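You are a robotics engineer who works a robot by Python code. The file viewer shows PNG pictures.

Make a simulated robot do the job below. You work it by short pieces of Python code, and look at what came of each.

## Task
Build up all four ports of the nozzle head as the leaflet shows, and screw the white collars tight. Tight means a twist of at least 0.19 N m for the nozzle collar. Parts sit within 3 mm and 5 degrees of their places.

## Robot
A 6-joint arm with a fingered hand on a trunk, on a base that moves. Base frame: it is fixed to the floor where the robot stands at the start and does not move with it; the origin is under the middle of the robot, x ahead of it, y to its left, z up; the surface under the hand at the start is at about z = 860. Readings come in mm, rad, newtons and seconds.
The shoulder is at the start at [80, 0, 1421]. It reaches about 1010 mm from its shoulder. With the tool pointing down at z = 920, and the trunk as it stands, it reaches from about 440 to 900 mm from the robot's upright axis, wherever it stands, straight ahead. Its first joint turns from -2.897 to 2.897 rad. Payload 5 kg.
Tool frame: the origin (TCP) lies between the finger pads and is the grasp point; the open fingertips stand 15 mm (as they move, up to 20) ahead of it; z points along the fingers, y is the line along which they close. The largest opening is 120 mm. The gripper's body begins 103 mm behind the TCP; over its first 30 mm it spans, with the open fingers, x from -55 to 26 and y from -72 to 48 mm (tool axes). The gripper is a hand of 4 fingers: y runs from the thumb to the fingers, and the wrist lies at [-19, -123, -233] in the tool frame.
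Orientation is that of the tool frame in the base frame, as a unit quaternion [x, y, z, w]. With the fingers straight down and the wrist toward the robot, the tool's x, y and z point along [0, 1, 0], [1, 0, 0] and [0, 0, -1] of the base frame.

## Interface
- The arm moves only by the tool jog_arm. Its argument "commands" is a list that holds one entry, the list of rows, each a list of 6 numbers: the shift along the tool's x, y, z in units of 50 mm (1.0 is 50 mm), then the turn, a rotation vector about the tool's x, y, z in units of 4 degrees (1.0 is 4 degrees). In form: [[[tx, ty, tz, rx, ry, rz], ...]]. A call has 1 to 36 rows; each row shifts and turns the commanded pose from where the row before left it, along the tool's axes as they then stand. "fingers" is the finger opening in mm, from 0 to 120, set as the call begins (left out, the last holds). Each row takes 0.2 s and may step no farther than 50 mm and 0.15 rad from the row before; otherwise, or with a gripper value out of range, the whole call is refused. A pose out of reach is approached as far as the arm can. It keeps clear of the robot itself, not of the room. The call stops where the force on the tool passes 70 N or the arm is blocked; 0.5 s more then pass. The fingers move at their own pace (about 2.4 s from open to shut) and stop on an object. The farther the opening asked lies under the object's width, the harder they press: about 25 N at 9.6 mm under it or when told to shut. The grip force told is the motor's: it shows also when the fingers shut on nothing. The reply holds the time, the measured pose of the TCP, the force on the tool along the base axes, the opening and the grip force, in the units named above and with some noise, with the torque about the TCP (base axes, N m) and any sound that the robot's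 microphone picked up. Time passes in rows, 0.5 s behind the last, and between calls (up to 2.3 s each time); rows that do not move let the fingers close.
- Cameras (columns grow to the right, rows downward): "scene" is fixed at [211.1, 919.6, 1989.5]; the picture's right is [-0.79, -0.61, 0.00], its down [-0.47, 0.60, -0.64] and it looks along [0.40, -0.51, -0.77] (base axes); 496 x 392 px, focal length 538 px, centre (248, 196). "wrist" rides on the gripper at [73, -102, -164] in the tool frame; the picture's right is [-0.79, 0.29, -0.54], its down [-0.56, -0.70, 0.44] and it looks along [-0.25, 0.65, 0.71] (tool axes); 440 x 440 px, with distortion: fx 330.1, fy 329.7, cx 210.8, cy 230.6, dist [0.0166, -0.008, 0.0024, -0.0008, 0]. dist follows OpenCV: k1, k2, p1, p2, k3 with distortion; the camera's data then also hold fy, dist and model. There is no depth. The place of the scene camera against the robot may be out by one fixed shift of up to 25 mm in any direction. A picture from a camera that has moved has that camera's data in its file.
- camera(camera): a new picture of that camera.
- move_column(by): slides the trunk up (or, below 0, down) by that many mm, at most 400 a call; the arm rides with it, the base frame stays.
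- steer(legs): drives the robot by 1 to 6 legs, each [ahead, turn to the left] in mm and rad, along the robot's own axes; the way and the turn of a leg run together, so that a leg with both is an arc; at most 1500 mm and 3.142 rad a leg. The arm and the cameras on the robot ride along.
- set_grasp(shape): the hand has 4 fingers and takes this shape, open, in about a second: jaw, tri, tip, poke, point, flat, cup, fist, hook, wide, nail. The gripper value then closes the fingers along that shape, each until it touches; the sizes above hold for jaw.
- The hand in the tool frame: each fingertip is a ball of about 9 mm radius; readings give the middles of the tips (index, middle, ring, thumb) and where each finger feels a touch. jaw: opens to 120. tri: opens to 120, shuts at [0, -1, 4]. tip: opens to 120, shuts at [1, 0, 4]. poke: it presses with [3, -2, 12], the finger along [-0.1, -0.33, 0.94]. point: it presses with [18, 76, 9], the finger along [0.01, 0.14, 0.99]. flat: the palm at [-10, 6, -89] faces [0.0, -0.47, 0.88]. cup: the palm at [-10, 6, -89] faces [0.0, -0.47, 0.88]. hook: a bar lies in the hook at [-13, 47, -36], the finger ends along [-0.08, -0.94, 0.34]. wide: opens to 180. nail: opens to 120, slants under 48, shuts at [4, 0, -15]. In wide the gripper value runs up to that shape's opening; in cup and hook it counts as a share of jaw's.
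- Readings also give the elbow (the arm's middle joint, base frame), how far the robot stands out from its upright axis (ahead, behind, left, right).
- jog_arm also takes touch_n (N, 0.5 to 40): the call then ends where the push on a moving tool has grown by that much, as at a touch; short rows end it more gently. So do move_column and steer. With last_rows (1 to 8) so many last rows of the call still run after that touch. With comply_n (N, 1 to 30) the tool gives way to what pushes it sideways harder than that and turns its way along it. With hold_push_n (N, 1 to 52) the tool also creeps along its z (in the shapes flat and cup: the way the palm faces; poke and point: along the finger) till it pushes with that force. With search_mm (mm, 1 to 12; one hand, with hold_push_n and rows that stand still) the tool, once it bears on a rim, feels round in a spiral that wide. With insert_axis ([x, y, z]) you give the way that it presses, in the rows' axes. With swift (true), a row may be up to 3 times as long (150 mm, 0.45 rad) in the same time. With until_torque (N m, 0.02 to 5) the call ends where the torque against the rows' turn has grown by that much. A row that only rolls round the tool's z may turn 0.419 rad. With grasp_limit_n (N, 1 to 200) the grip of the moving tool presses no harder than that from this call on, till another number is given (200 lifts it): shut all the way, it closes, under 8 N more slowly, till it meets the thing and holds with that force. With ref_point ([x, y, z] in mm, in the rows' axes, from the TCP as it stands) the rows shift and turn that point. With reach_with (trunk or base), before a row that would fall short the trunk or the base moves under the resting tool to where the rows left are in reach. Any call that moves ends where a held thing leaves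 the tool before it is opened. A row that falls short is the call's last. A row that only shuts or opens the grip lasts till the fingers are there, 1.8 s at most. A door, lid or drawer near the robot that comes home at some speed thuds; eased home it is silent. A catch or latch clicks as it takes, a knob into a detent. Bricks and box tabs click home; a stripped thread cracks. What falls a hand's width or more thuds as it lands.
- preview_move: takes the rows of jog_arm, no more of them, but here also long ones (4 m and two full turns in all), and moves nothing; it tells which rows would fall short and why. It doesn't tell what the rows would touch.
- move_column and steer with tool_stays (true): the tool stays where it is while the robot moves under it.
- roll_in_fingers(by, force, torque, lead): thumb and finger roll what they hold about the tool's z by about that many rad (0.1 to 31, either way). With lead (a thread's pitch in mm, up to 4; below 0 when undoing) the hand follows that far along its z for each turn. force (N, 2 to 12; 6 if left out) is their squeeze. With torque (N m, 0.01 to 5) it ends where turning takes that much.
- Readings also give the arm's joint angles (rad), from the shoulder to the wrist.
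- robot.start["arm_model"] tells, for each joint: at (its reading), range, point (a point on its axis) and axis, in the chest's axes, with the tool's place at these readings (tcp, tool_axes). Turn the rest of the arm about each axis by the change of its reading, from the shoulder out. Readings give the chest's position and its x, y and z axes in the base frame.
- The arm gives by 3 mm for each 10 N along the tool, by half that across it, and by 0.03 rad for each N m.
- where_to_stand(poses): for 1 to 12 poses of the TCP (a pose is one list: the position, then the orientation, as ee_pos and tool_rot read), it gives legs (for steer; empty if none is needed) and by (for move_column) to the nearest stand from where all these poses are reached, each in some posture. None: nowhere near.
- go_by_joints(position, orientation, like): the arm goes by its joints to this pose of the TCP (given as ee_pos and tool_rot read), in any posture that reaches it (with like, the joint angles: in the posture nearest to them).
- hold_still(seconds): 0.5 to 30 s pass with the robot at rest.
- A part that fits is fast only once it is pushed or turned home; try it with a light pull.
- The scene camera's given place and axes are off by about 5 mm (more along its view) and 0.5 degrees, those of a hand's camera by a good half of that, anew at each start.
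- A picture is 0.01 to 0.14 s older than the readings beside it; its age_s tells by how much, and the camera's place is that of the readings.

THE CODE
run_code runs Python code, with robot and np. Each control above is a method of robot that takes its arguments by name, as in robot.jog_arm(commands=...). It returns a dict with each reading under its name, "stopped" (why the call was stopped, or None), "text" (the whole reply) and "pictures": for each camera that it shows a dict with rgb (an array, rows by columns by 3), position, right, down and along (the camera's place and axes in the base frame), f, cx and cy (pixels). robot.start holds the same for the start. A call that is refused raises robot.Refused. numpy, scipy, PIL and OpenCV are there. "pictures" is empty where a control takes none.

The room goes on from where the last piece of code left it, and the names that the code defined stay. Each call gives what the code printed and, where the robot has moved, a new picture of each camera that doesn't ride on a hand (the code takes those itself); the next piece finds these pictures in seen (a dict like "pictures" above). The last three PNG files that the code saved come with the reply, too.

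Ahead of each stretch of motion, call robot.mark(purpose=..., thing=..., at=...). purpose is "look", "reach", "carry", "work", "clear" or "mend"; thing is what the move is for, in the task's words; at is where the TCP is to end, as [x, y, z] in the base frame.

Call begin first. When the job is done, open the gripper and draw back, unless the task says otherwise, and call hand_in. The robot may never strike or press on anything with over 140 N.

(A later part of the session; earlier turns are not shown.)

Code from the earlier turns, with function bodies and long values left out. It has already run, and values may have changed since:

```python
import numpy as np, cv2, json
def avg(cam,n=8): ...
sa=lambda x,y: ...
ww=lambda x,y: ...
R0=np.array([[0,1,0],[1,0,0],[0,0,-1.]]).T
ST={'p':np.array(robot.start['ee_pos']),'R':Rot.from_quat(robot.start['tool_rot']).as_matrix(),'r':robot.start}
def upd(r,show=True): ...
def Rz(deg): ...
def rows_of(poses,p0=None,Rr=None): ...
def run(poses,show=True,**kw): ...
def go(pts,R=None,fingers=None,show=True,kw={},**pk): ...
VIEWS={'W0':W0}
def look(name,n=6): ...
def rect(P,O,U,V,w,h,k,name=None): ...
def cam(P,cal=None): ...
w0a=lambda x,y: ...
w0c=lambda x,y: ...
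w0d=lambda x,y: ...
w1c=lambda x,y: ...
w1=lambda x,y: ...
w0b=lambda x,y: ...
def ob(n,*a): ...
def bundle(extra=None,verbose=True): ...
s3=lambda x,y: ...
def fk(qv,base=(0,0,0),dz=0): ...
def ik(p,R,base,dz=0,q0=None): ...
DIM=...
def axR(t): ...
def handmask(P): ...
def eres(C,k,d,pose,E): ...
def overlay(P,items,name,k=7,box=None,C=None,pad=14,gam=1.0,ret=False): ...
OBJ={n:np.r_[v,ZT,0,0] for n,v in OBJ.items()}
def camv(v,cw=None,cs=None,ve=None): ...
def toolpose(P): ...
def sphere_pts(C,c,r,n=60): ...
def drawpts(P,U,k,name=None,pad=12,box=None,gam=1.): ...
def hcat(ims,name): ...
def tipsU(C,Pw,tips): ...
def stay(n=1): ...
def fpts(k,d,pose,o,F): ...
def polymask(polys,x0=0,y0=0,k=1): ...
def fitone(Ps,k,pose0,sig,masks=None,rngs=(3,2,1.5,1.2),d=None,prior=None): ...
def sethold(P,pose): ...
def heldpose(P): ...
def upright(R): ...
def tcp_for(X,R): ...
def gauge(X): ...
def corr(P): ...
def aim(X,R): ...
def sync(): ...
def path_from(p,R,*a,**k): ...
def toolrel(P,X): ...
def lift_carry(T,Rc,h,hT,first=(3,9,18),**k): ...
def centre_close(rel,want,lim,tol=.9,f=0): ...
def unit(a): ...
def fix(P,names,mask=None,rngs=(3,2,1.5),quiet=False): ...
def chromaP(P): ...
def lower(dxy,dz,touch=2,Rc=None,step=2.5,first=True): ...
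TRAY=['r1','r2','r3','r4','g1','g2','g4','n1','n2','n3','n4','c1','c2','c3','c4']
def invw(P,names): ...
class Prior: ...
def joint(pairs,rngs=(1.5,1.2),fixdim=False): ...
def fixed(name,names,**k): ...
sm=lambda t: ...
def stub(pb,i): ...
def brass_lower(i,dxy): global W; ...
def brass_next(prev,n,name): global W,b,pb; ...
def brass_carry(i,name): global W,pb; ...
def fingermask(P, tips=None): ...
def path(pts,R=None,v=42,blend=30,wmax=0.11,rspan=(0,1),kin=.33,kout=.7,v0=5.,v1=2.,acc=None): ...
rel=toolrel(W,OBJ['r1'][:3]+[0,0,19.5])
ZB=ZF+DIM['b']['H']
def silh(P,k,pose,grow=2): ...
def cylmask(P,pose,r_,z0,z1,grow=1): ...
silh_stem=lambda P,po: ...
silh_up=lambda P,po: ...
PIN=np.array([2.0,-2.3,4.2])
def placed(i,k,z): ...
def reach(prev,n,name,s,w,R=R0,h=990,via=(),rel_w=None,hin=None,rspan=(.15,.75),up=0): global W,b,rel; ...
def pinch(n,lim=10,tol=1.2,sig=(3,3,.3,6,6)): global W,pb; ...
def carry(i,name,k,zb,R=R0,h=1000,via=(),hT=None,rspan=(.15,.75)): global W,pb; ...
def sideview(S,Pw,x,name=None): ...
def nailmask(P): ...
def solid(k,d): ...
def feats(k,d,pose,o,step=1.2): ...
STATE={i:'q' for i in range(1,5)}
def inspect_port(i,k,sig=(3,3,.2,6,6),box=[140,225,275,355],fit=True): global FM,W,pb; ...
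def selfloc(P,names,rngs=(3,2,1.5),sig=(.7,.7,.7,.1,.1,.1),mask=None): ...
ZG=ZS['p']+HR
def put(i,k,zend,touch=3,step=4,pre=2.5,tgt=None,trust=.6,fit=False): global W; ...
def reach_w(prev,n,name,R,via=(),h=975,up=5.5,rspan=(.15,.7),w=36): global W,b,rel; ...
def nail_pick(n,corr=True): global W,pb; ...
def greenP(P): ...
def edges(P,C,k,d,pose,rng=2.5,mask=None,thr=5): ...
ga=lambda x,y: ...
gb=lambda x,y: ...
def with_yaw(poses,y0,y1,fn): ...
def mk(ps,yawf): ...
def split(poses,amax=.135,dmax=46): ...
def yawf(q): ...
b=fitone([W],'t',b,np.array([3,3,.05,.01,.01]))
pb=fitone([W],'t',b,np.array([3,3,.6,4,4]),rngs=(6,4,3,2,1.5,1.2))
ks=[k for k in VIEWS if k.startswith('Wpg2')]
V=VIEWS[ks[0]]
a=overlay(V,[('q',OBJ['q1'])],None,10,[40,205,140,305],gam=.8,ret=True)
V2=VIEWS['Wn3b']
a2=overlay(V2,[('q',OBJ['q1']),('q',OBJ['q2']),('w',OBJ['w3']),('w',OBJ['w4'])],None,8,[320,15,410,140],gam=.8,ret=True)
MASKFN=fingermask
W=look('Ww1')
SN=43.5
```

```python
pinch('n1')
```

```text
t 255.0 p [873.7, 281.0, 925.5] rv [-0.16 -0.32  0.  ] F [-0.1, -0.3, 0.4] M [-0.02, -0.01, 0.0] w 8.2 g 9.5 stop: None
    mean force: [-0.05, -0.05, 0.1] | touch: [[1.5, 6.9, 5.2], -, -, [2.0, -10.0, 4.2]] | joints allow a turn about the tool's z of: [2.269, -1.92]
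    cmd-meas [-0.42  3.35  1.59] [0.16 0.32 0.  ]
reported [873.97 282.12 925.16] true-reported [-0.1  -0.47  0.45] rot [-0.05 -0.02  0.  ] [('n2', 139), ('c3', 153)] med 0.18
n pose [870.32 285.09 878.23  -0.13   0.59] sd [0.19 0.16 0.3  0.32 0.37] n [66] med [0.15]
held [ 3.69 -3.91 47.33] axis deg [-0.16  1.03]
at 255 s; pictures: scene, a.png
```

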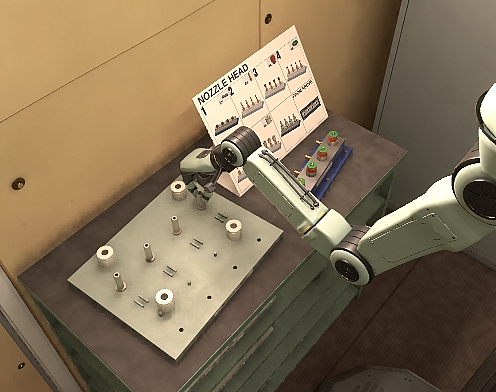

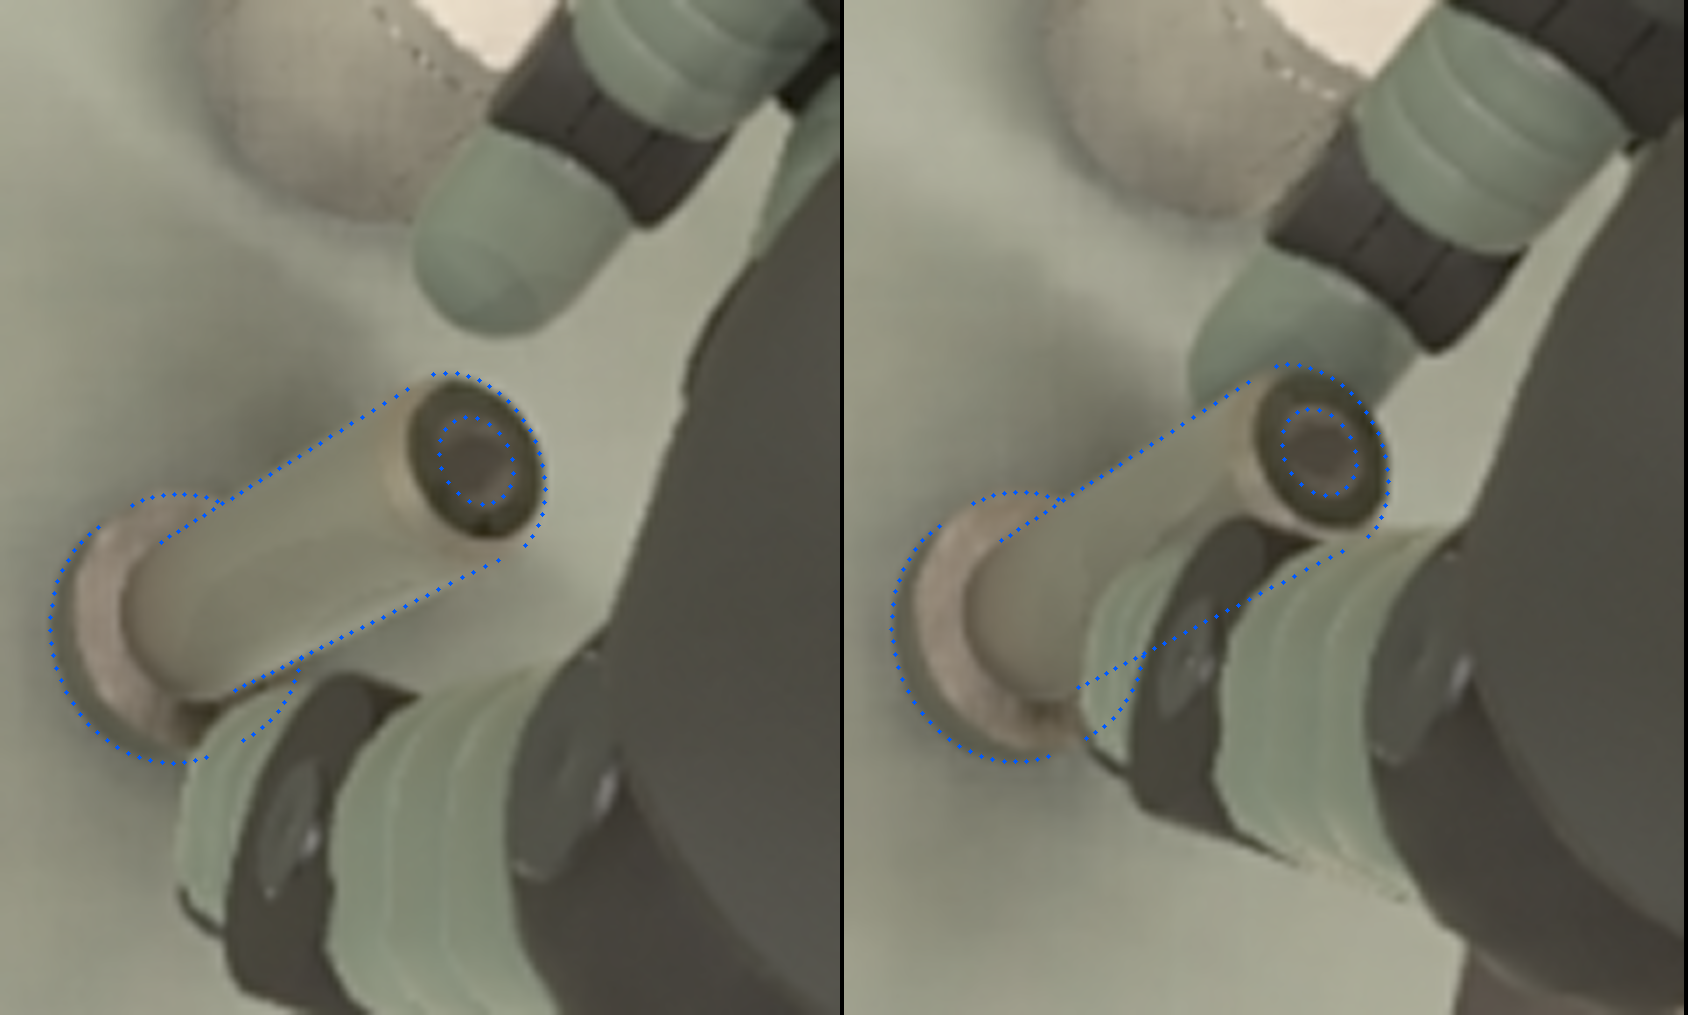

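```python
BIAS=np.array([.6,1.8,1.3])
carry(4,'grey nozzle 1','n',ZB+15,h=1000,via=[np.array([785,250,1015.])],hT=1028)
overlay(W,[('n',pb),('w',OBJ['w4'])],'a.png',8,[110,235,270,385],gam=.7)
```

```text
t 259.4 p [714.1, -104.5, 1007.8] rv [-0.16 -1.3  -0.16] F [0.7, 0.2, 0.0] M [0.0, 0.0, 0.0] w 8.3 g 10.2 stop: None
    touch: [[2.7, 6.7, 4.9], -, -, [2.0, -8.9, 4.1]] | joints allow a turn about the tool's z of: [2.094, -0.873]
    cmd-meas [1.63 3.44 2.07] [0.01 0.27 0.16]
reported [ 713.64 -104.62 1009.06] true-reported [-0.16  0.19 -0.35] rot [0.01 0.   0.02] [('w3', 181), ('w4', 146)] med 0.54
n pose [ 710.66 -100.9   961.29   -0.38   -0.11] sd [0.16 0.15 0.2  0.31 0.37] n [68] med [0.15]
held [ 3.72 -3.95 47.32] axis deg [0.13 1.22]
off [-1.41 -1.6 ] cmd-true [2.25 3.36 1.17]
at 259 s; pictures: scene, a.png
```

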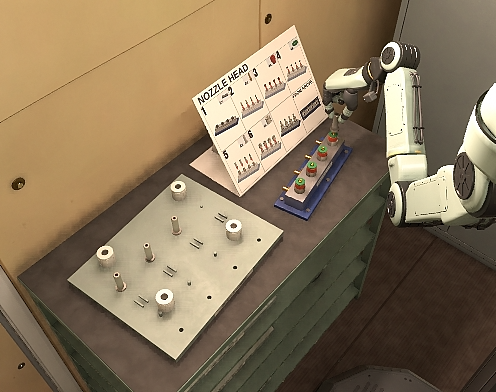

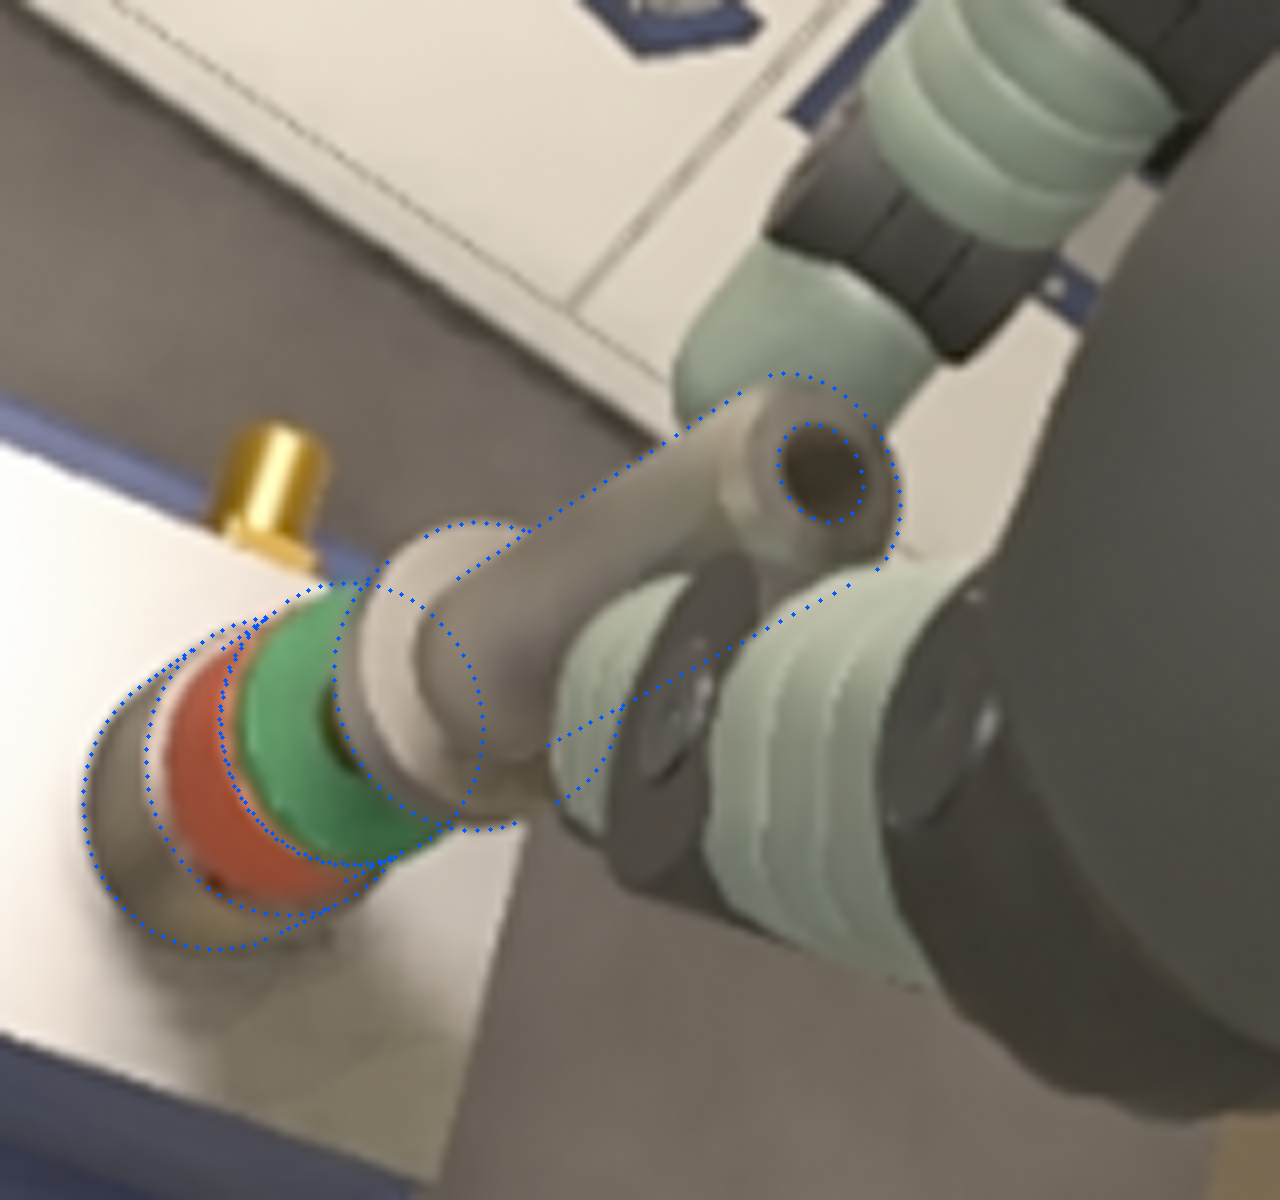

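```python
overlay(W,[('w',OBJ['w4']),('w',OBJ['w3']),('w',OBJ['w2'])],'a.png',8,[0,240,200,380],gam=.8)
```

```text
at 259 s; pictures: a.png
```

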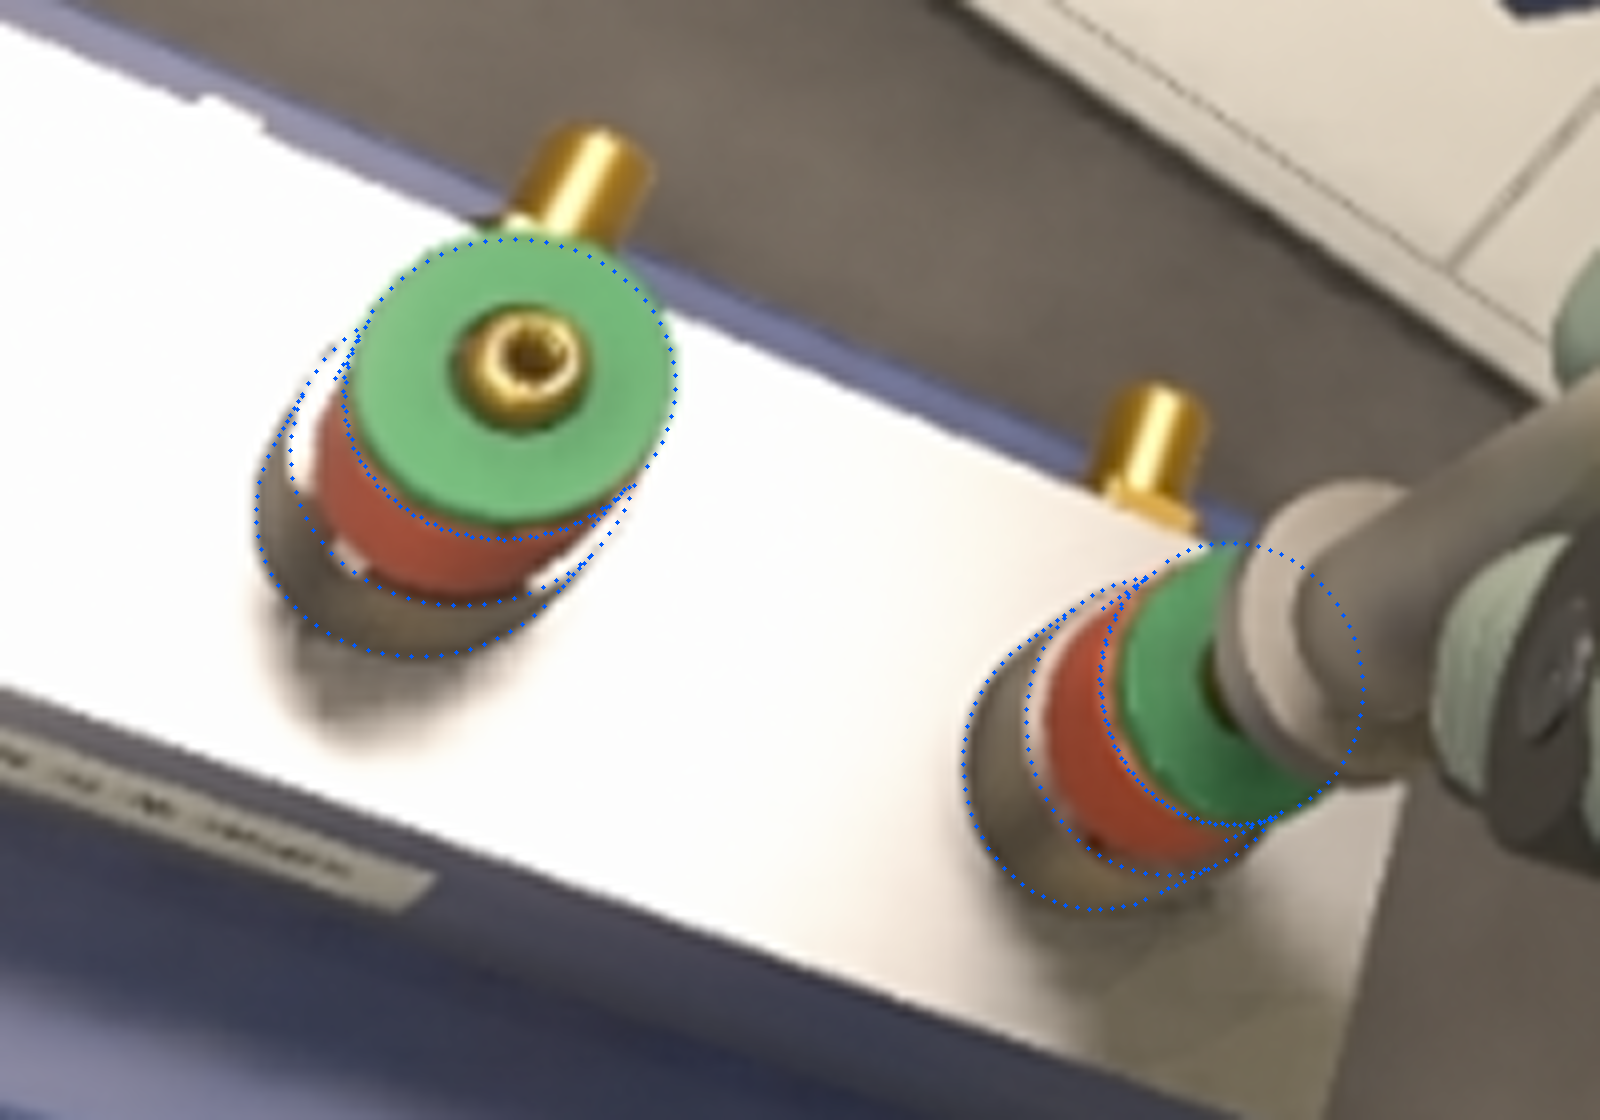

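```python
DIM['s']={'so':[(DIM['p']['r'],0,DIM['p']['H'])],'rh':.01,'H':DIM['p']['H']}
for i in range(1,5): OBJ['s%d'%i]=OBJ['p%d'%i].copy()
def upmask(P,i,top='w'):
    m=silh(P,'g',np.r_[OBJ['p%d'%i][:2],ZG+1,0,0],3)
    return m
Wn4=W; Wn4['mask']=Wn4['mask']
fix(Wn4,['q3','q4'])
for V,i in [(Wn4,3),(VIEWS['Ww1'],1),(Wn4,4)]:
    if V is not Wn4: fix(V,['q1','n1','c3'] )
    x=fitone([V],'t',np.r_[OBJ['p%d'%i][:2],ZG+1,0,0],np.array([.6,.6,3,2,2]),[V['mask']]); print(i,x[:2]-OBJ['p%d'%i][:2],x[2])
S=avg('scene',12)
for i in (1,2,3):
    x=fitone([S],'t',np.r_[OBJ['p%d'%i][:2],ZG+1,0,0],np.array([.6,.6,3,.1,.1])); print(i,x[:2]-OBJ['p%d'%i][:2],x[2])
for i in (3,4):
    x=fitone([VIEWS[k] for k in('Wn3','Wn3b','Wn3c','Whg3')],'t',np.r_[OBJ['p%d'%i][:2],ZG+1,0,0],np.array([.6,.6,3,.1,.1])); print(i,x[:2]-OBJ['p%d'%i][:2],x[2])
```

```text
reported [ 713.64 -104.62 1009.06] true-reported [-0.    0.28 -0.05] rot [ 0.01 -0.01  0.01] [('q3', 136), ('q4', 126)] med 0.37
t pose [703.92 -31.68 940.08  -0.73   2.09] sd [0.47 0.13 1.1  1.71 1.38] n [79] med [0.43]
3 [1.  0.3] 940.0758253281015
reported [687.98  96.05 933.97] true-reported [-0.19 -0.18 -0.02] rot [ 0.02 -0.04 -0.06] [('q1', 137), ('n1', 93), ('c3', 86)] med 0.19
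t pose [685.21 102.21 940.77   2.48   2.19] sd [0.45 0.3  0.66 1.03 0.87] n [77] med [0.28]
1 [ 0.56 -0.44] 940.7654891910549
t pose [711.98 -99.98 942.91   0.35  -0.27] sd [0.47 0.37 1.2  1.93 1.93] n [31] med [0.2]
4 [-0.09 -0.68] 942.9067696961235
t pose [685.06 102.69 943.76   0.     0.  ] sd [0.44 0.54 0.86 0.1  0.1 ] n [86] med [0.43]
1 [0.41 0.03] 943.7611456071149
t pose [693.76  35.16 943.25   0.     0.  ] sd [0.47 0.55 0.89 0.1  0.1 ] n [86] med [0.49]
2 [-0.02 -0.17] 943.2493466699403
t pose [703.41 -31.85 942.58   0.     0.  ] sd [0.46 0.56 0.82 0.1  0.1 ] n [87] med [0.54]
3 [0.49 0.13] 942.5772279865246
t pose [702.82 -32.   940.58  -0.01   0.01] sd [0.27 0.57 0.12 0.1  0.1 ] n [69, 68, 72, 70] med [0.21, 0.19, 0.21, 0.19]
3 [-0.1  -0.02] 940.5826887438781
t pose [712.07 -99.38 940.84   0.02   0.  ] sd [0.27 0.58 0.11 0.1  0.1 ] n [69, 70, 71, 71] med [0.09, 0.12, 0.12, 0.12]
4 [-0.01 -0.08] 940.8389275727801
at 259 s; pictures: none, as the robot has not moved
```

```python
z0=OBJ['p1'][2]; ZW=943.5
so=DIM['w']['so']; DIM['w']['so']=[so[0],(so[1][0],so[1][1],ZW-2.8-z0),(12.5,ZW-2.8-z0,ZW-z0),(4.15,ZW-z0,947.4-z0)]; DIM['w']['H']=947.4-z0
inspect_port(4,'n',box=[110,235,270,385])
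BIAS=ST['cp']-toolpose(W)[0]; print(BIAS)
r=put(4,'n',ZW-.8,touch=3.2,pre=4,step=3,tgt=OBJ['p4'][:2]+[0,-.3])
overlay(W,[('n',pb),('w',OBJ['w4'])],'a.png',8,[110,235,270,385],gam=.7)
```

```text
reported [ 713.64 -104.62 1009.06] true-reported [ 0.03  0.21 -0.43] rot [ 0.01 -0.    0.02] [('w3', 181), ('w4', 160)] med 0.44
n pose [ 710.86 -100.85  961.22   -0.34   -0.14] sd [0.16 0.15 0.2  0.32 0.38] n [68] med [0.17]
held [ 3.75 -3.94 47.31] axis deg [0.09 1.2 ]
off [-1.22 -1.55] cmd-true [2.06 3.34 1.24]
[2.06 3.34 1.24]
dxy [1.22 1.25]
t 261.7 p [715.5, -103.3, 992.4] rv [-0.24 -1.22 -0.32] F [-0.7, 0.5, 1.8] M [0.01, -0.01, 0.01] w 8.8 g 10.2 stop: None
    touch: [[3.1, 7.0, 5.4], -, -, [2.0, -8.0, 3.7]] | joints allow a turn about the tool's z of: [2.094, -1.047]
    cmd-meas [ 1.45  3.49 -1.05] [0.09 0.19 0.32]
reported [ 716.21 -102.57  991.98] true-reported [-0.35  0.34 -0.44] rot [0.02 0.02 0.01] [('w3', 184), ('w4', 90)] med 0.31
[713.02 -98.81 944.13  -0.5   -0.11]
off [0.95 0.49] cmd-true [ 1.09  2.42 -0.19]
at 262 s; pictures: scene, a.png
```

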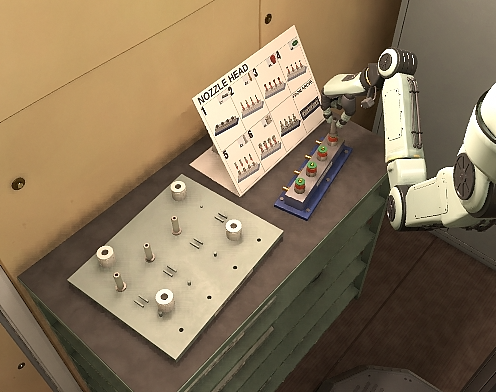

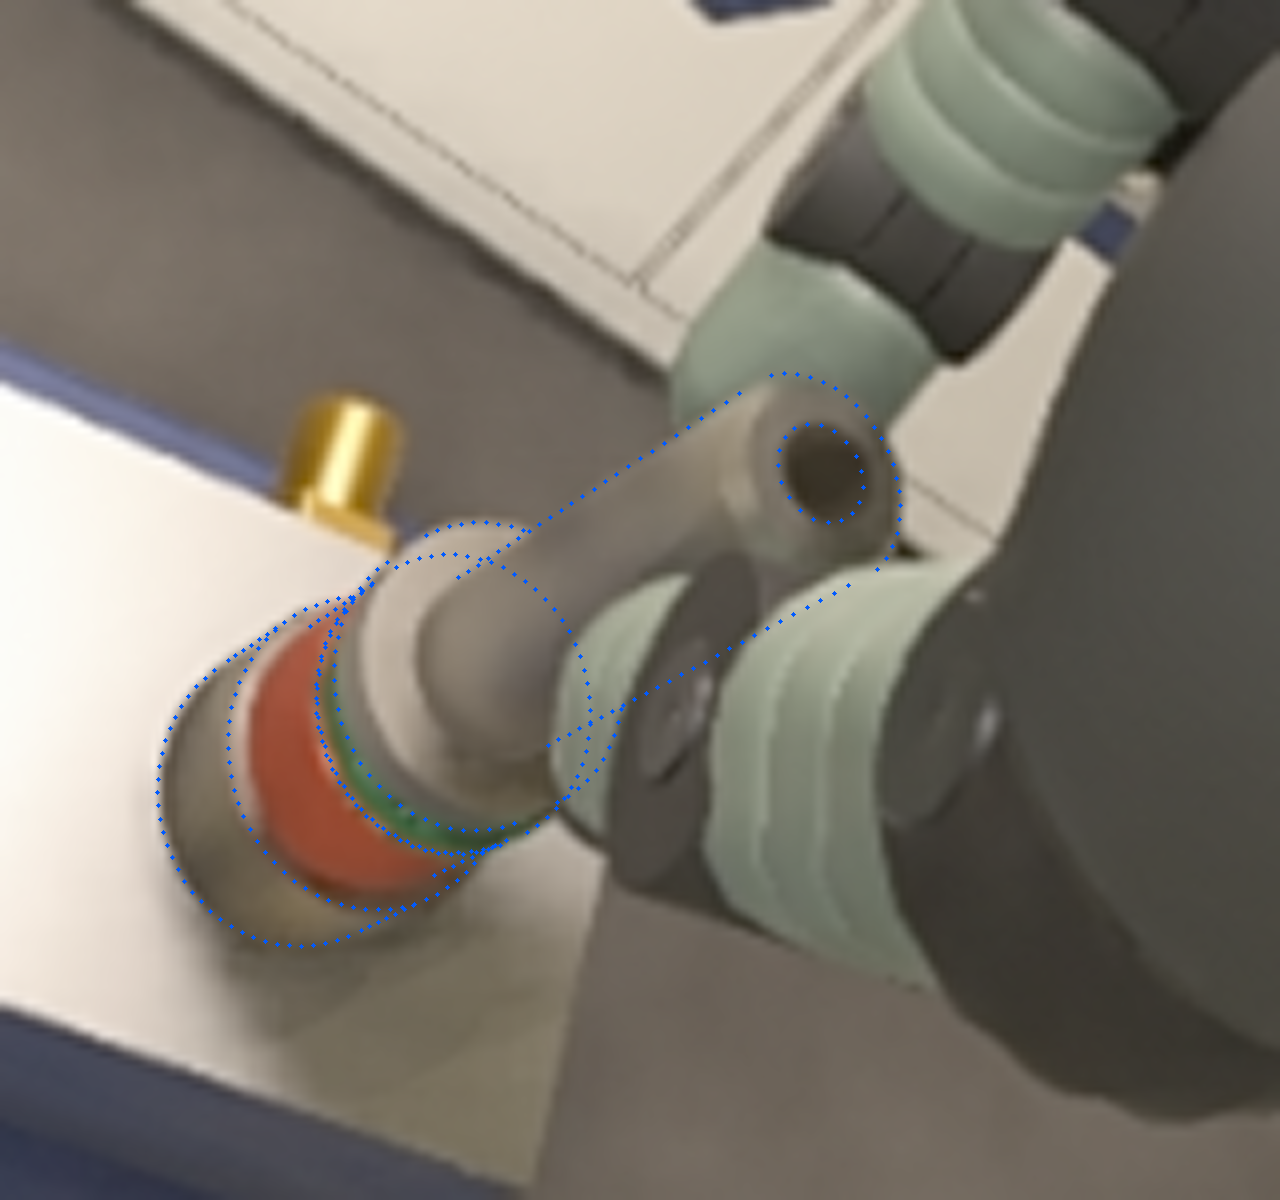

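```python
def reach(prev,n,name,s,w,R=R0,h=990,via=(),rel_w=None,hin=None,rspan=(.15,.75),up=0,rise=50,bias=None,pin=None):
    global W,b,rel
    k=n[0]; bias=BIAS if bias is None else np.array(bias); pin=PIN if pin is None else pin
    if prev:
        robot.mark(purpose='clear',thing=prev,at=(ST['cp']+[0,0,rise]).tolist())
        r=run(stay(1),fingers=rel_w or w)
    G=OBJ[n][:3]+[0,0,s]-R@pin
    robot.mark(purpose='reach',thing=name,at=G.tolist())
    p=ST['cp'].copy()
    r=go([np.r_[p[:2],max(h,p[2]+rise)],*via,np.r_[G[:2]+bias[:2],hin or h],G+bias+[0,0,up]],R,fingers=w,blend=35,rspan=rspan)
    if n in TRAY: TRAY.remove(n)
    W=look('Wg'+n); W['mask']=MASKFN(W); fix(W,invw(W,TRAY)+[n])
    b=fitone([W],k,OBJ[n],np.array([3,3,.05,.01,.01])); rel=toolrel(W,b[:3]+[0,0,s]); print('cmd-true',ST['cp']-toolpose(W)[0],'in tool',rel)
    overlay(W,[(k,b)],'a.png',7,[130,220,280,380],gam=.7)
# composite model with nozzle
so=DIM['w']['so']; dn=DIM['n']
DIM['z']={'so':so[:3]+[(dn['rf'],ZW+.3-z0,ZW+.3+dn['hf']-z0),(dn['rs'],ZW+.3+dn['hf']-z0,ZW+.3+dn['H']-z0)],'rh':dn['rh'],'H':ZW+.3+dn['H']-z0}
for i in range(1,5): OBJ['z%d'%i]=OBJ['p%d'%i].copy()
STATE[4]='z'
reach('grey nozzle on port 4','n2','grey nozzle 2',SN,38,h=990,via=[np.array([785,250,1005.])],hin=980,rise=32,bias=[-.6,2.6,1.])
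```

```text
t 263.5 p [715.1, -102.7, 989.8] rv [-0.24 -1.22 -0.32] F [0.5, 0.2, 0.3] M [-0.02, 0.02, 0.0] w 37.3 g 0.1 stop: None
    mean force: [-0.25, 0.15, 0.67] | joints allow a turn about the tool's z of: [2.094, -1.047]
    cmd-meas [1.85 2.89 1.55] [0.09 0.19 0.32]
t 268.2 p [869.8, 381.1, 927.7] rv [ 0.08 -0.41  0.  ] F [0.2, -0.7, -0.4] M [-0.02, 0.0, 0.03] w 37.3 g 0.1 stop: None
    joints allow a turn about the tool's z of: [2.094, -2.094]
    cmd-meas [-1.01  3.87 -0.81] [-0.08  0.41  0.  ]
reported [870.07 383.03 927.34] true-reported [-0.13 -0.58 -0.13] rot [-0.08  0.04  0.01] [('n3', 136), ('c4', 152), ('n2', 102)] med 0.19
n pose [867.07 384.46 878.19   0.    -0.  ] sd [0.1  0.08 0.05 0.01 0.01] n [100] med [0.11]
cmd-true [-1.15  2.52 -0.33] in tool [ 2.04 -2.93  5.49]
at 268 s; pictures: scene, a.png
```

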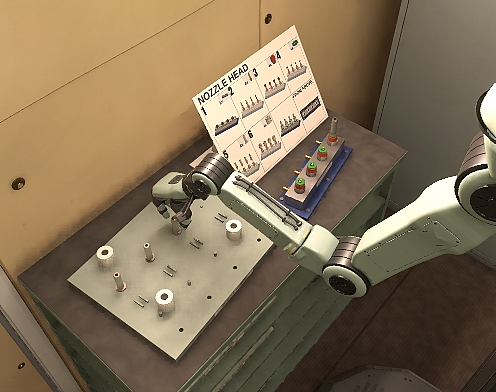

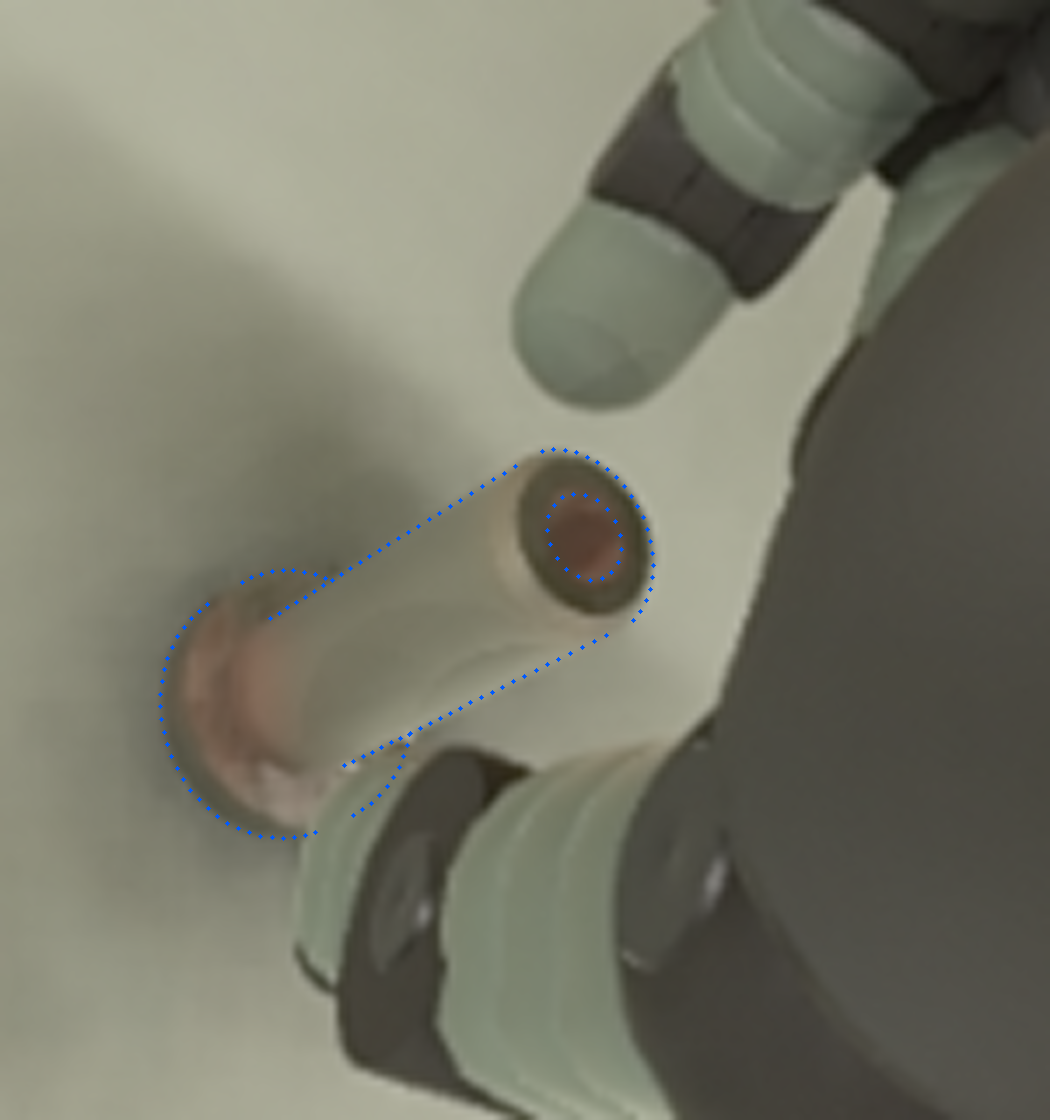

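```python
pinch('n2'); import shutil; shutil.copy('a.png','b.png')
BIAS=np.array([1.5,2.7,1.3])
carry(3,'grey nozzle 2','n',ZW+8.5,h=995,via=[np.array([785,250,1012.])],hT=1025)
overlay(W,[('n',pb),('w',OBJ['w3'])],'a.png',8,[110,235,270,385],gam=.7)
```

```text
t 270.1 p [869.7, 381.1, 927.4] rv [ 0.08 -0.41  0.  ] F [-0.3, -0.7, -0.1] M [0.03, 0.02, 0.02] w 9.9 g 9.8 stop: None
    mean force: [0.03, 0.03, -0.06] | touch: [[1.6, 5.6, 5.3], -, -, [-0.1, -9.8, 4.3]] | joints allow a turn about the tool's z of: [2.094, -2.094]
    cmd-meas [-0.91  3.87 -0.51] [-0.08  0.41  0.  ]
reported [870.06 383.01 926.95] true-reported [-0.01 -0.49 -0.3 ] rot [-0.05  0.03  0.02] [('n3', 133), ('c4', 151)] med 0.11
n pose [866.56 384.5  878.21   0.07  -0.02] sd [0.19 0.16 0.3  0.31 0.29] n [68] med [0.18]
held [ 2.14 -4.03 48.4 ] axis deg [-0.25  0.61]
t 274.5 p [707.1, -33.2, 1000.1] rv [-0.08 -0.89 -0.32] F [0.3, 0.1, -0.4] M [0.02, 0.0, 0.01] w 9.8 g 11.1 stop: None
    touch: [[1.2, 6.5, 4.8], -, -, [0.4, -10.3, 3.9]] | joints allow a turn about the tool's z of: [1.92, -0.698]
    cmd-meas [0.83 1.99 1.64] [-0.17  0.28  0.32]
reported [ 706.24  -33.35 1000.23] true-reported [ 0.62 -0.44  0.14] rot [-0.02 -0.05 -0.01] [('w2', 180), ('w3', 147), ('z4', 50)] med 0.38
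n pose [703.61 -32.09 951.91  -0.03  -0.05] sd [0.16 0.16 0.2  0.32 0.32] n [59] med [0.11]
held [ 1.82 -4.08 48.39] axis deg [-0.14  0.92]
off [ 0.69 -0.11] cmd-true [1.07 2.58 1.37]
at 275 s; pictures: scene, b.png, a.png
```

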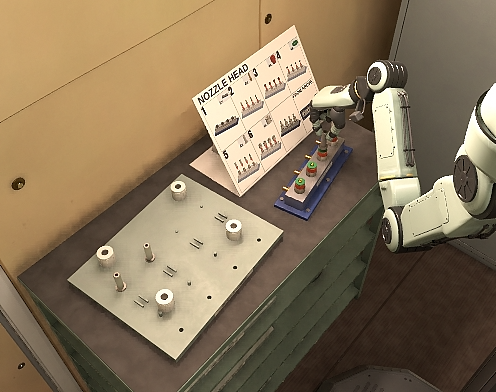

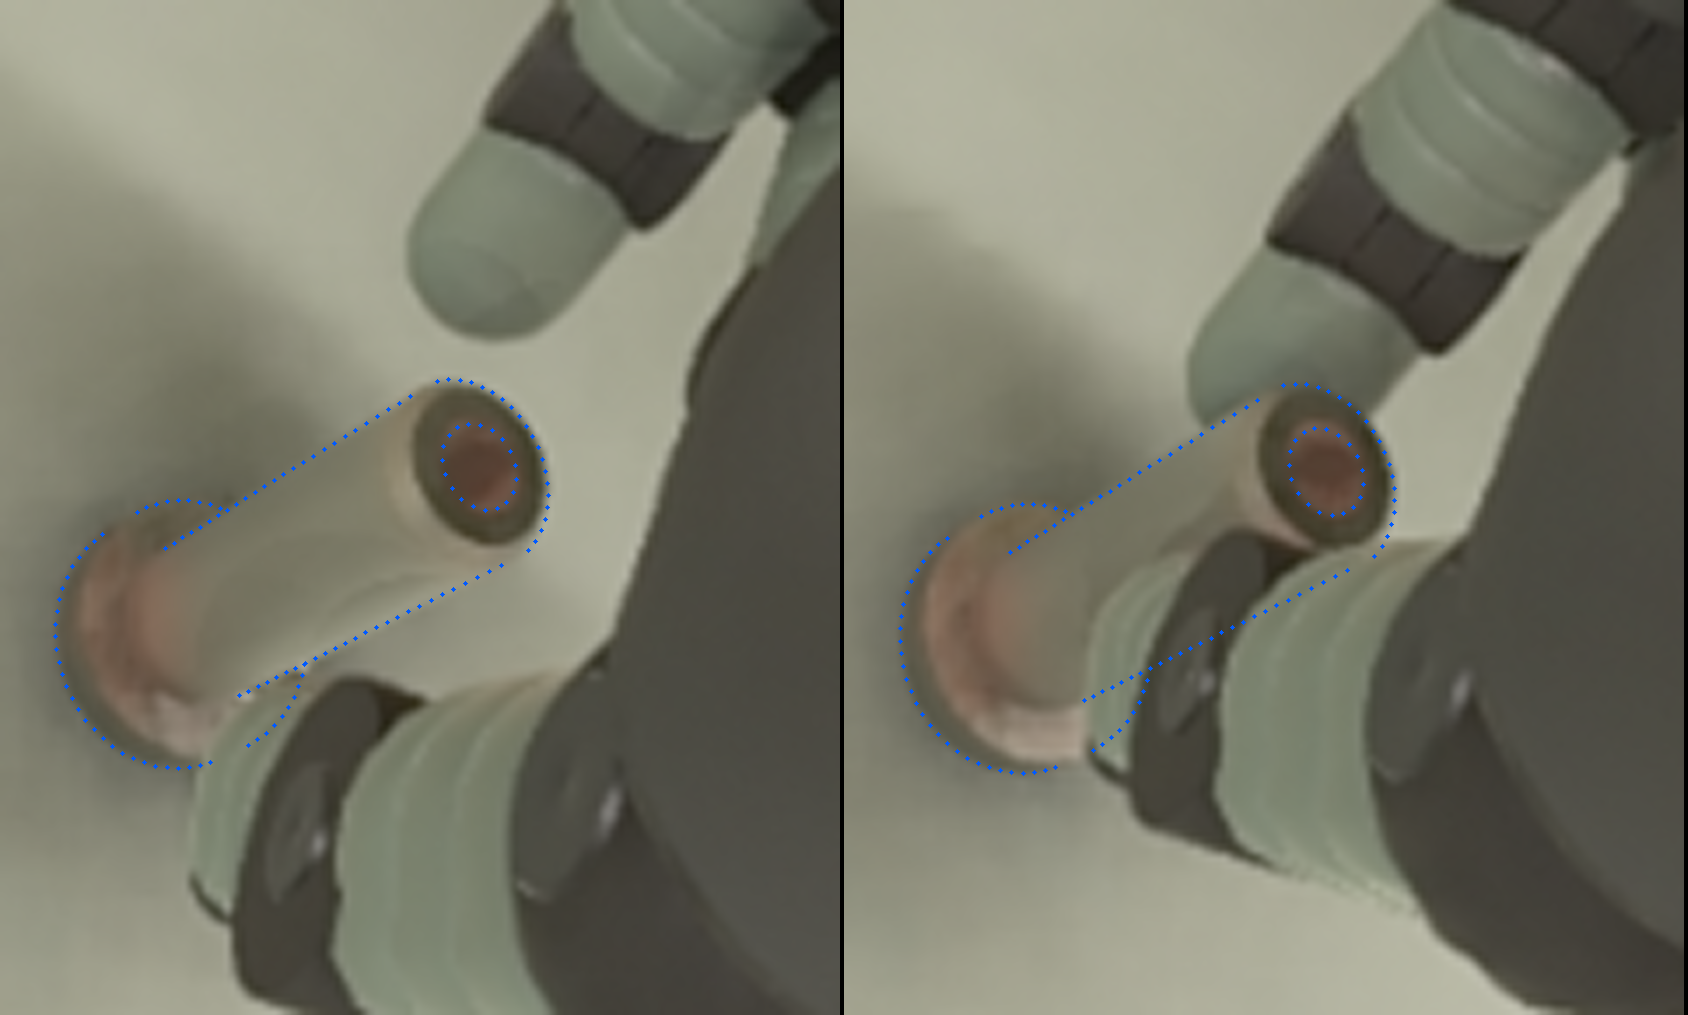

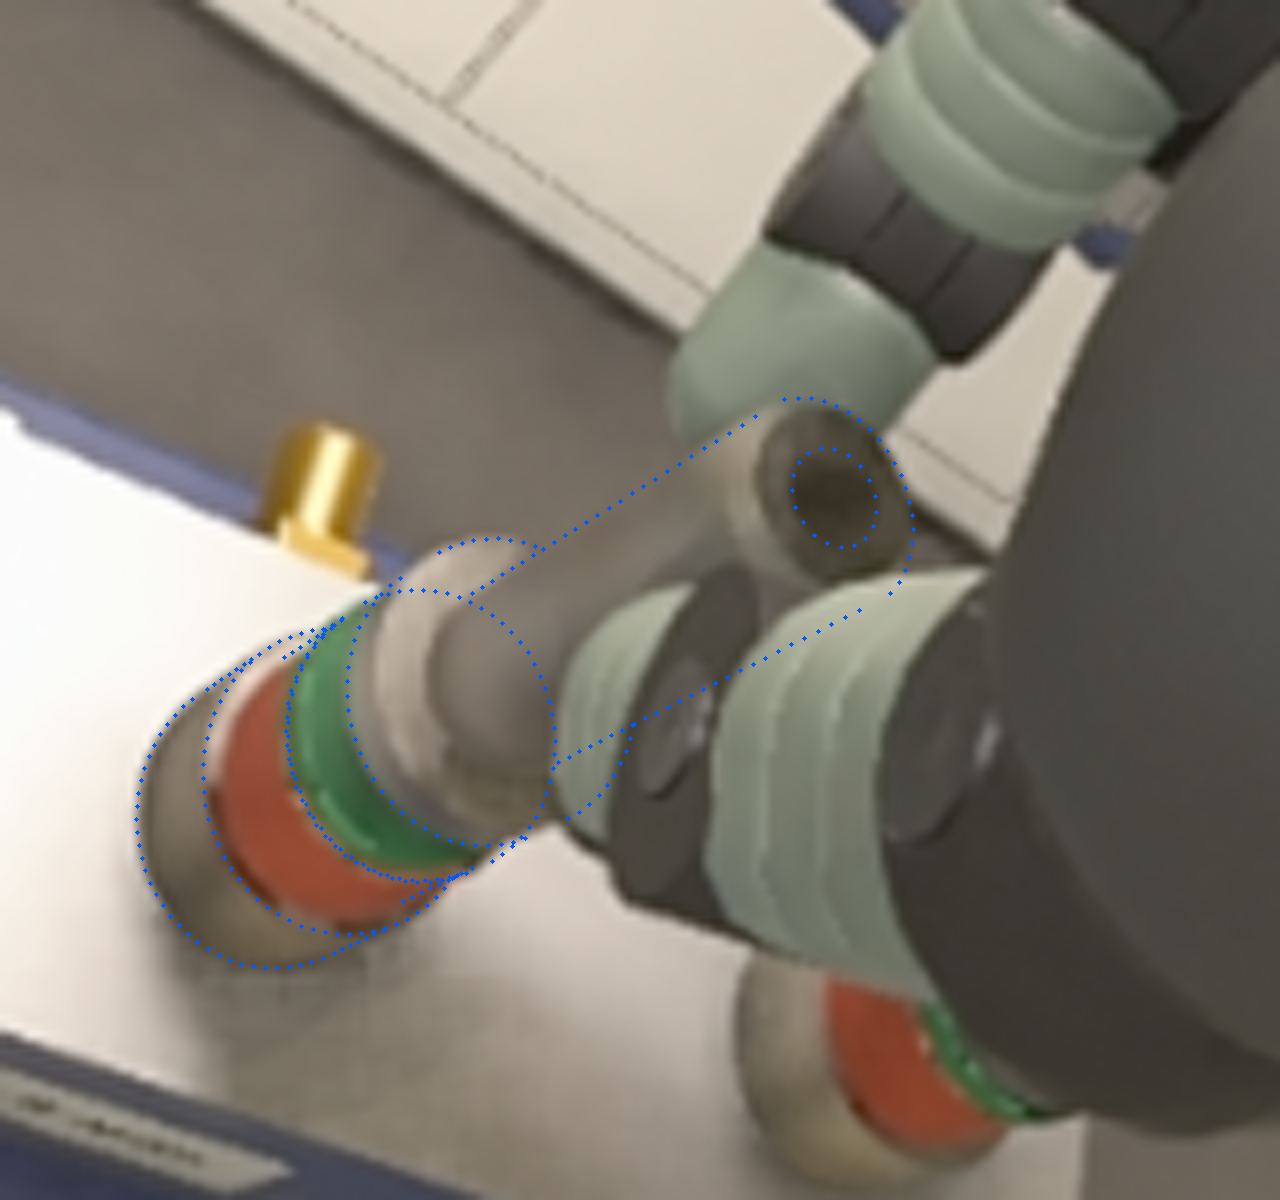

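```python
BIAS=np.array([1.1,2.6,1.3])
r=put(3,'n',ZW-.6,touch=3.2,pre=2,step=2.5,tgt=OBJ['p3'][:2]+[.5,.1])
overlay(W,[('n',pb),('w',OBJ['w3'])],'a.png',8,[110,235,270,385],gam=.7)
```

```text
dxy [-0.17  0.22]
t 276.4 p [708.3, -33.7, 991.8] rv [-0.16 -0.97 -0.32] F [-0.5, 0.3, 1.1] M [0.0, 0.0, 0.01] w 9.8 g 10.2 stop: None
    touch: [[0.7, 6.4, 5.3], -, -, [-0.1, -9.4, 3.9]] | joints allow a turn about the tool's z of: [1.92, -0.873]
    cmd-meas [-0.54  2.71  0.89] [-0.09  0.36  0.32]
reported [707.47 -33.85 991.61] true-reported [ 0.39 -0.01  0.3 ] rot [-0.01 -0.04  0.01] [('w2', 182), ('w3', 90), ('z4', 39)] med 0.3
[704.72 -32.16 943.44  -0.02  -0.18]
off [ 1.8  -0.18] cmd-true [-0.1   2.87  0.78]
at 276 s; pictures: scene, a.png
```

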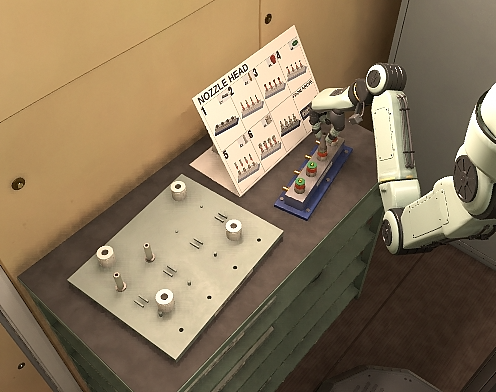

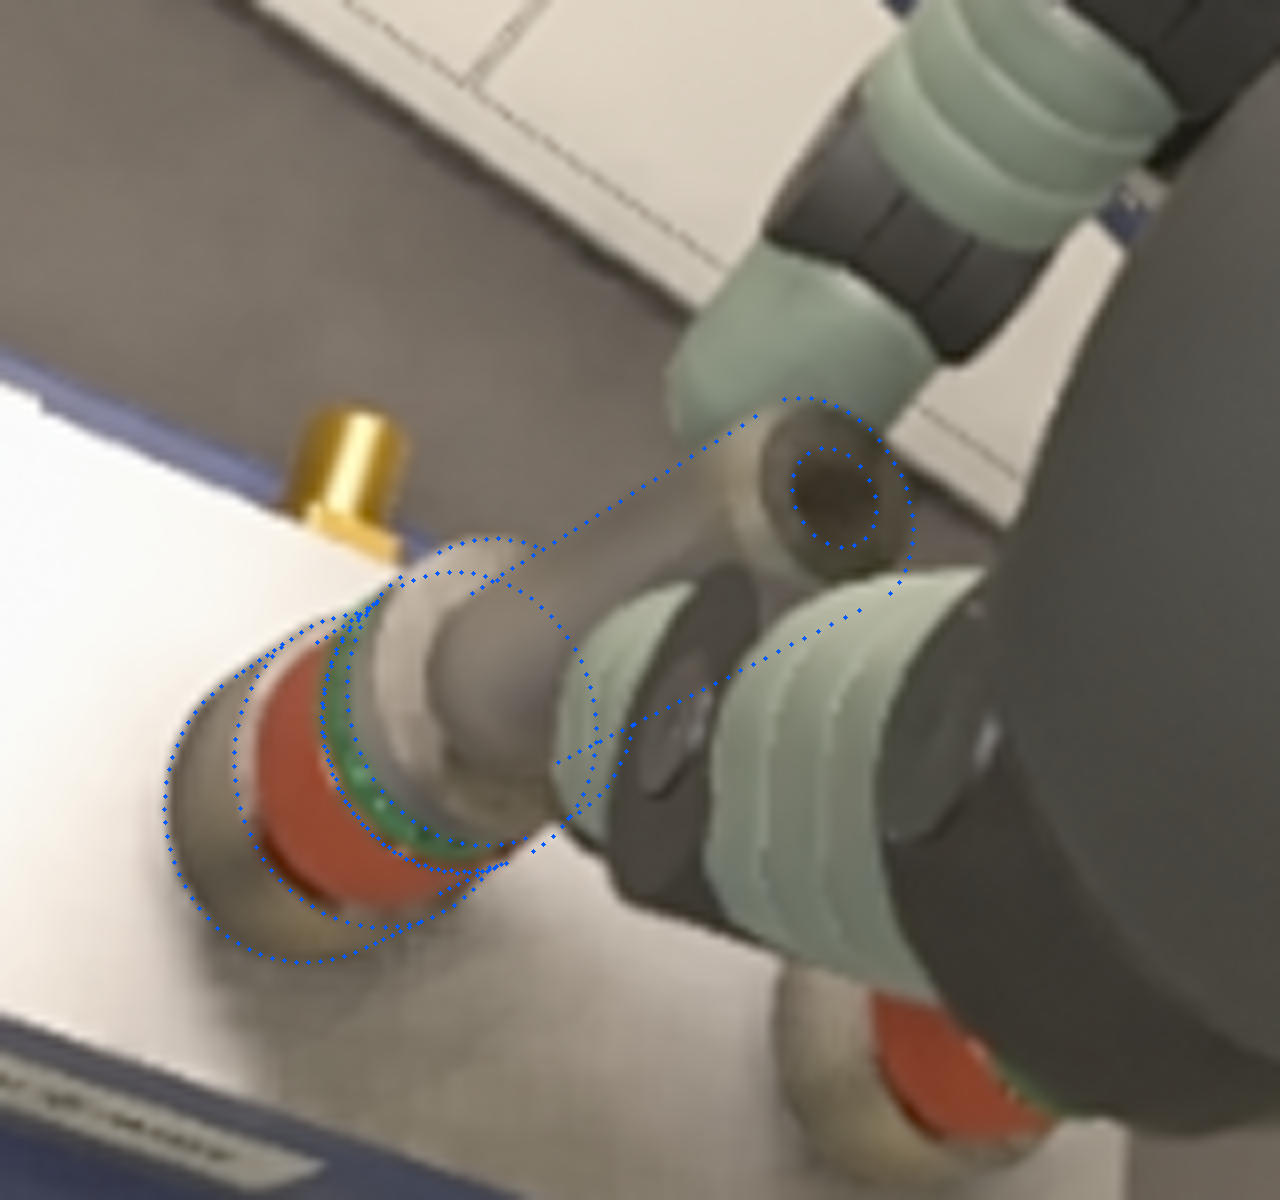

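```python
r=run([(ST['cp']+[-1.4,.1,0],ST['cR'])])
inspect_port(3,'n',fit=True,box=[110,235,270,385]); shutil.copy('a.png','b.png')
assert abs(pb[2]-ZW)<1.2 and np.linalg.norm(pb[:2]-OBJ['p3'][:2])<1.9
STATE[3]='z'
reach('grey nozzle on port 3','n3','grey nozzle 3',SN,38,h=990,via=[np.array([785,260,1005.])],hin=980,rise=32,bias=[-1.,2.4,0.])
```

```text
t 276.9 p [707.0, -35.2, 992.4] rv [-0.24 -1.05 -0.32] F [0.1, -1.1, 1.7] M [0.03, -0.01, -0.01] w 9.8 g 9.6 stop: None
    touch: [[1.4, 5.5, 5.5], -, -, [0.9, -10.5, 4.1]] | joints allow a turn about the tool's z of: [1.92, -0.873]
    cmd-meas [-0.64  4.31  0.29] [-0.01  0.45  0.32]
reported [706.99 -34.   991.41] true-reported [-0.27  0.16  0.1 ] rot [-0.02  0.02  0.03] [('w2', 187), ('w3', 83), ('z4', 31)] med 0.31
n pose [701.6  -30.11 943.04   1.59   3.59] sd [0.19 0.16 0.2  0.29 0.5 ] n [57] med [0.24]
held [ 3.81 -6.15 48.35] axis deg [-1.71  4.78]
off [-1.32  1.87] cmd-true [-0.36  2.95  1.17]
Traceback (most recent call last):
  File "code113", line 3, in <module>
    assert abs(pb[2]-ZW)<1.2 and np.linalg.norm(pb[:2]-OBJ['p3'][:2])<1.9
           ^^^^^^^^^^^^^^^^^^^^^^^^^^^^^^^^^^^^^^^^^^^^^^^^^^^^^^^^^^^^^^
AssertionError
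at 277 s; pictures: scene, a.png, b.png
```

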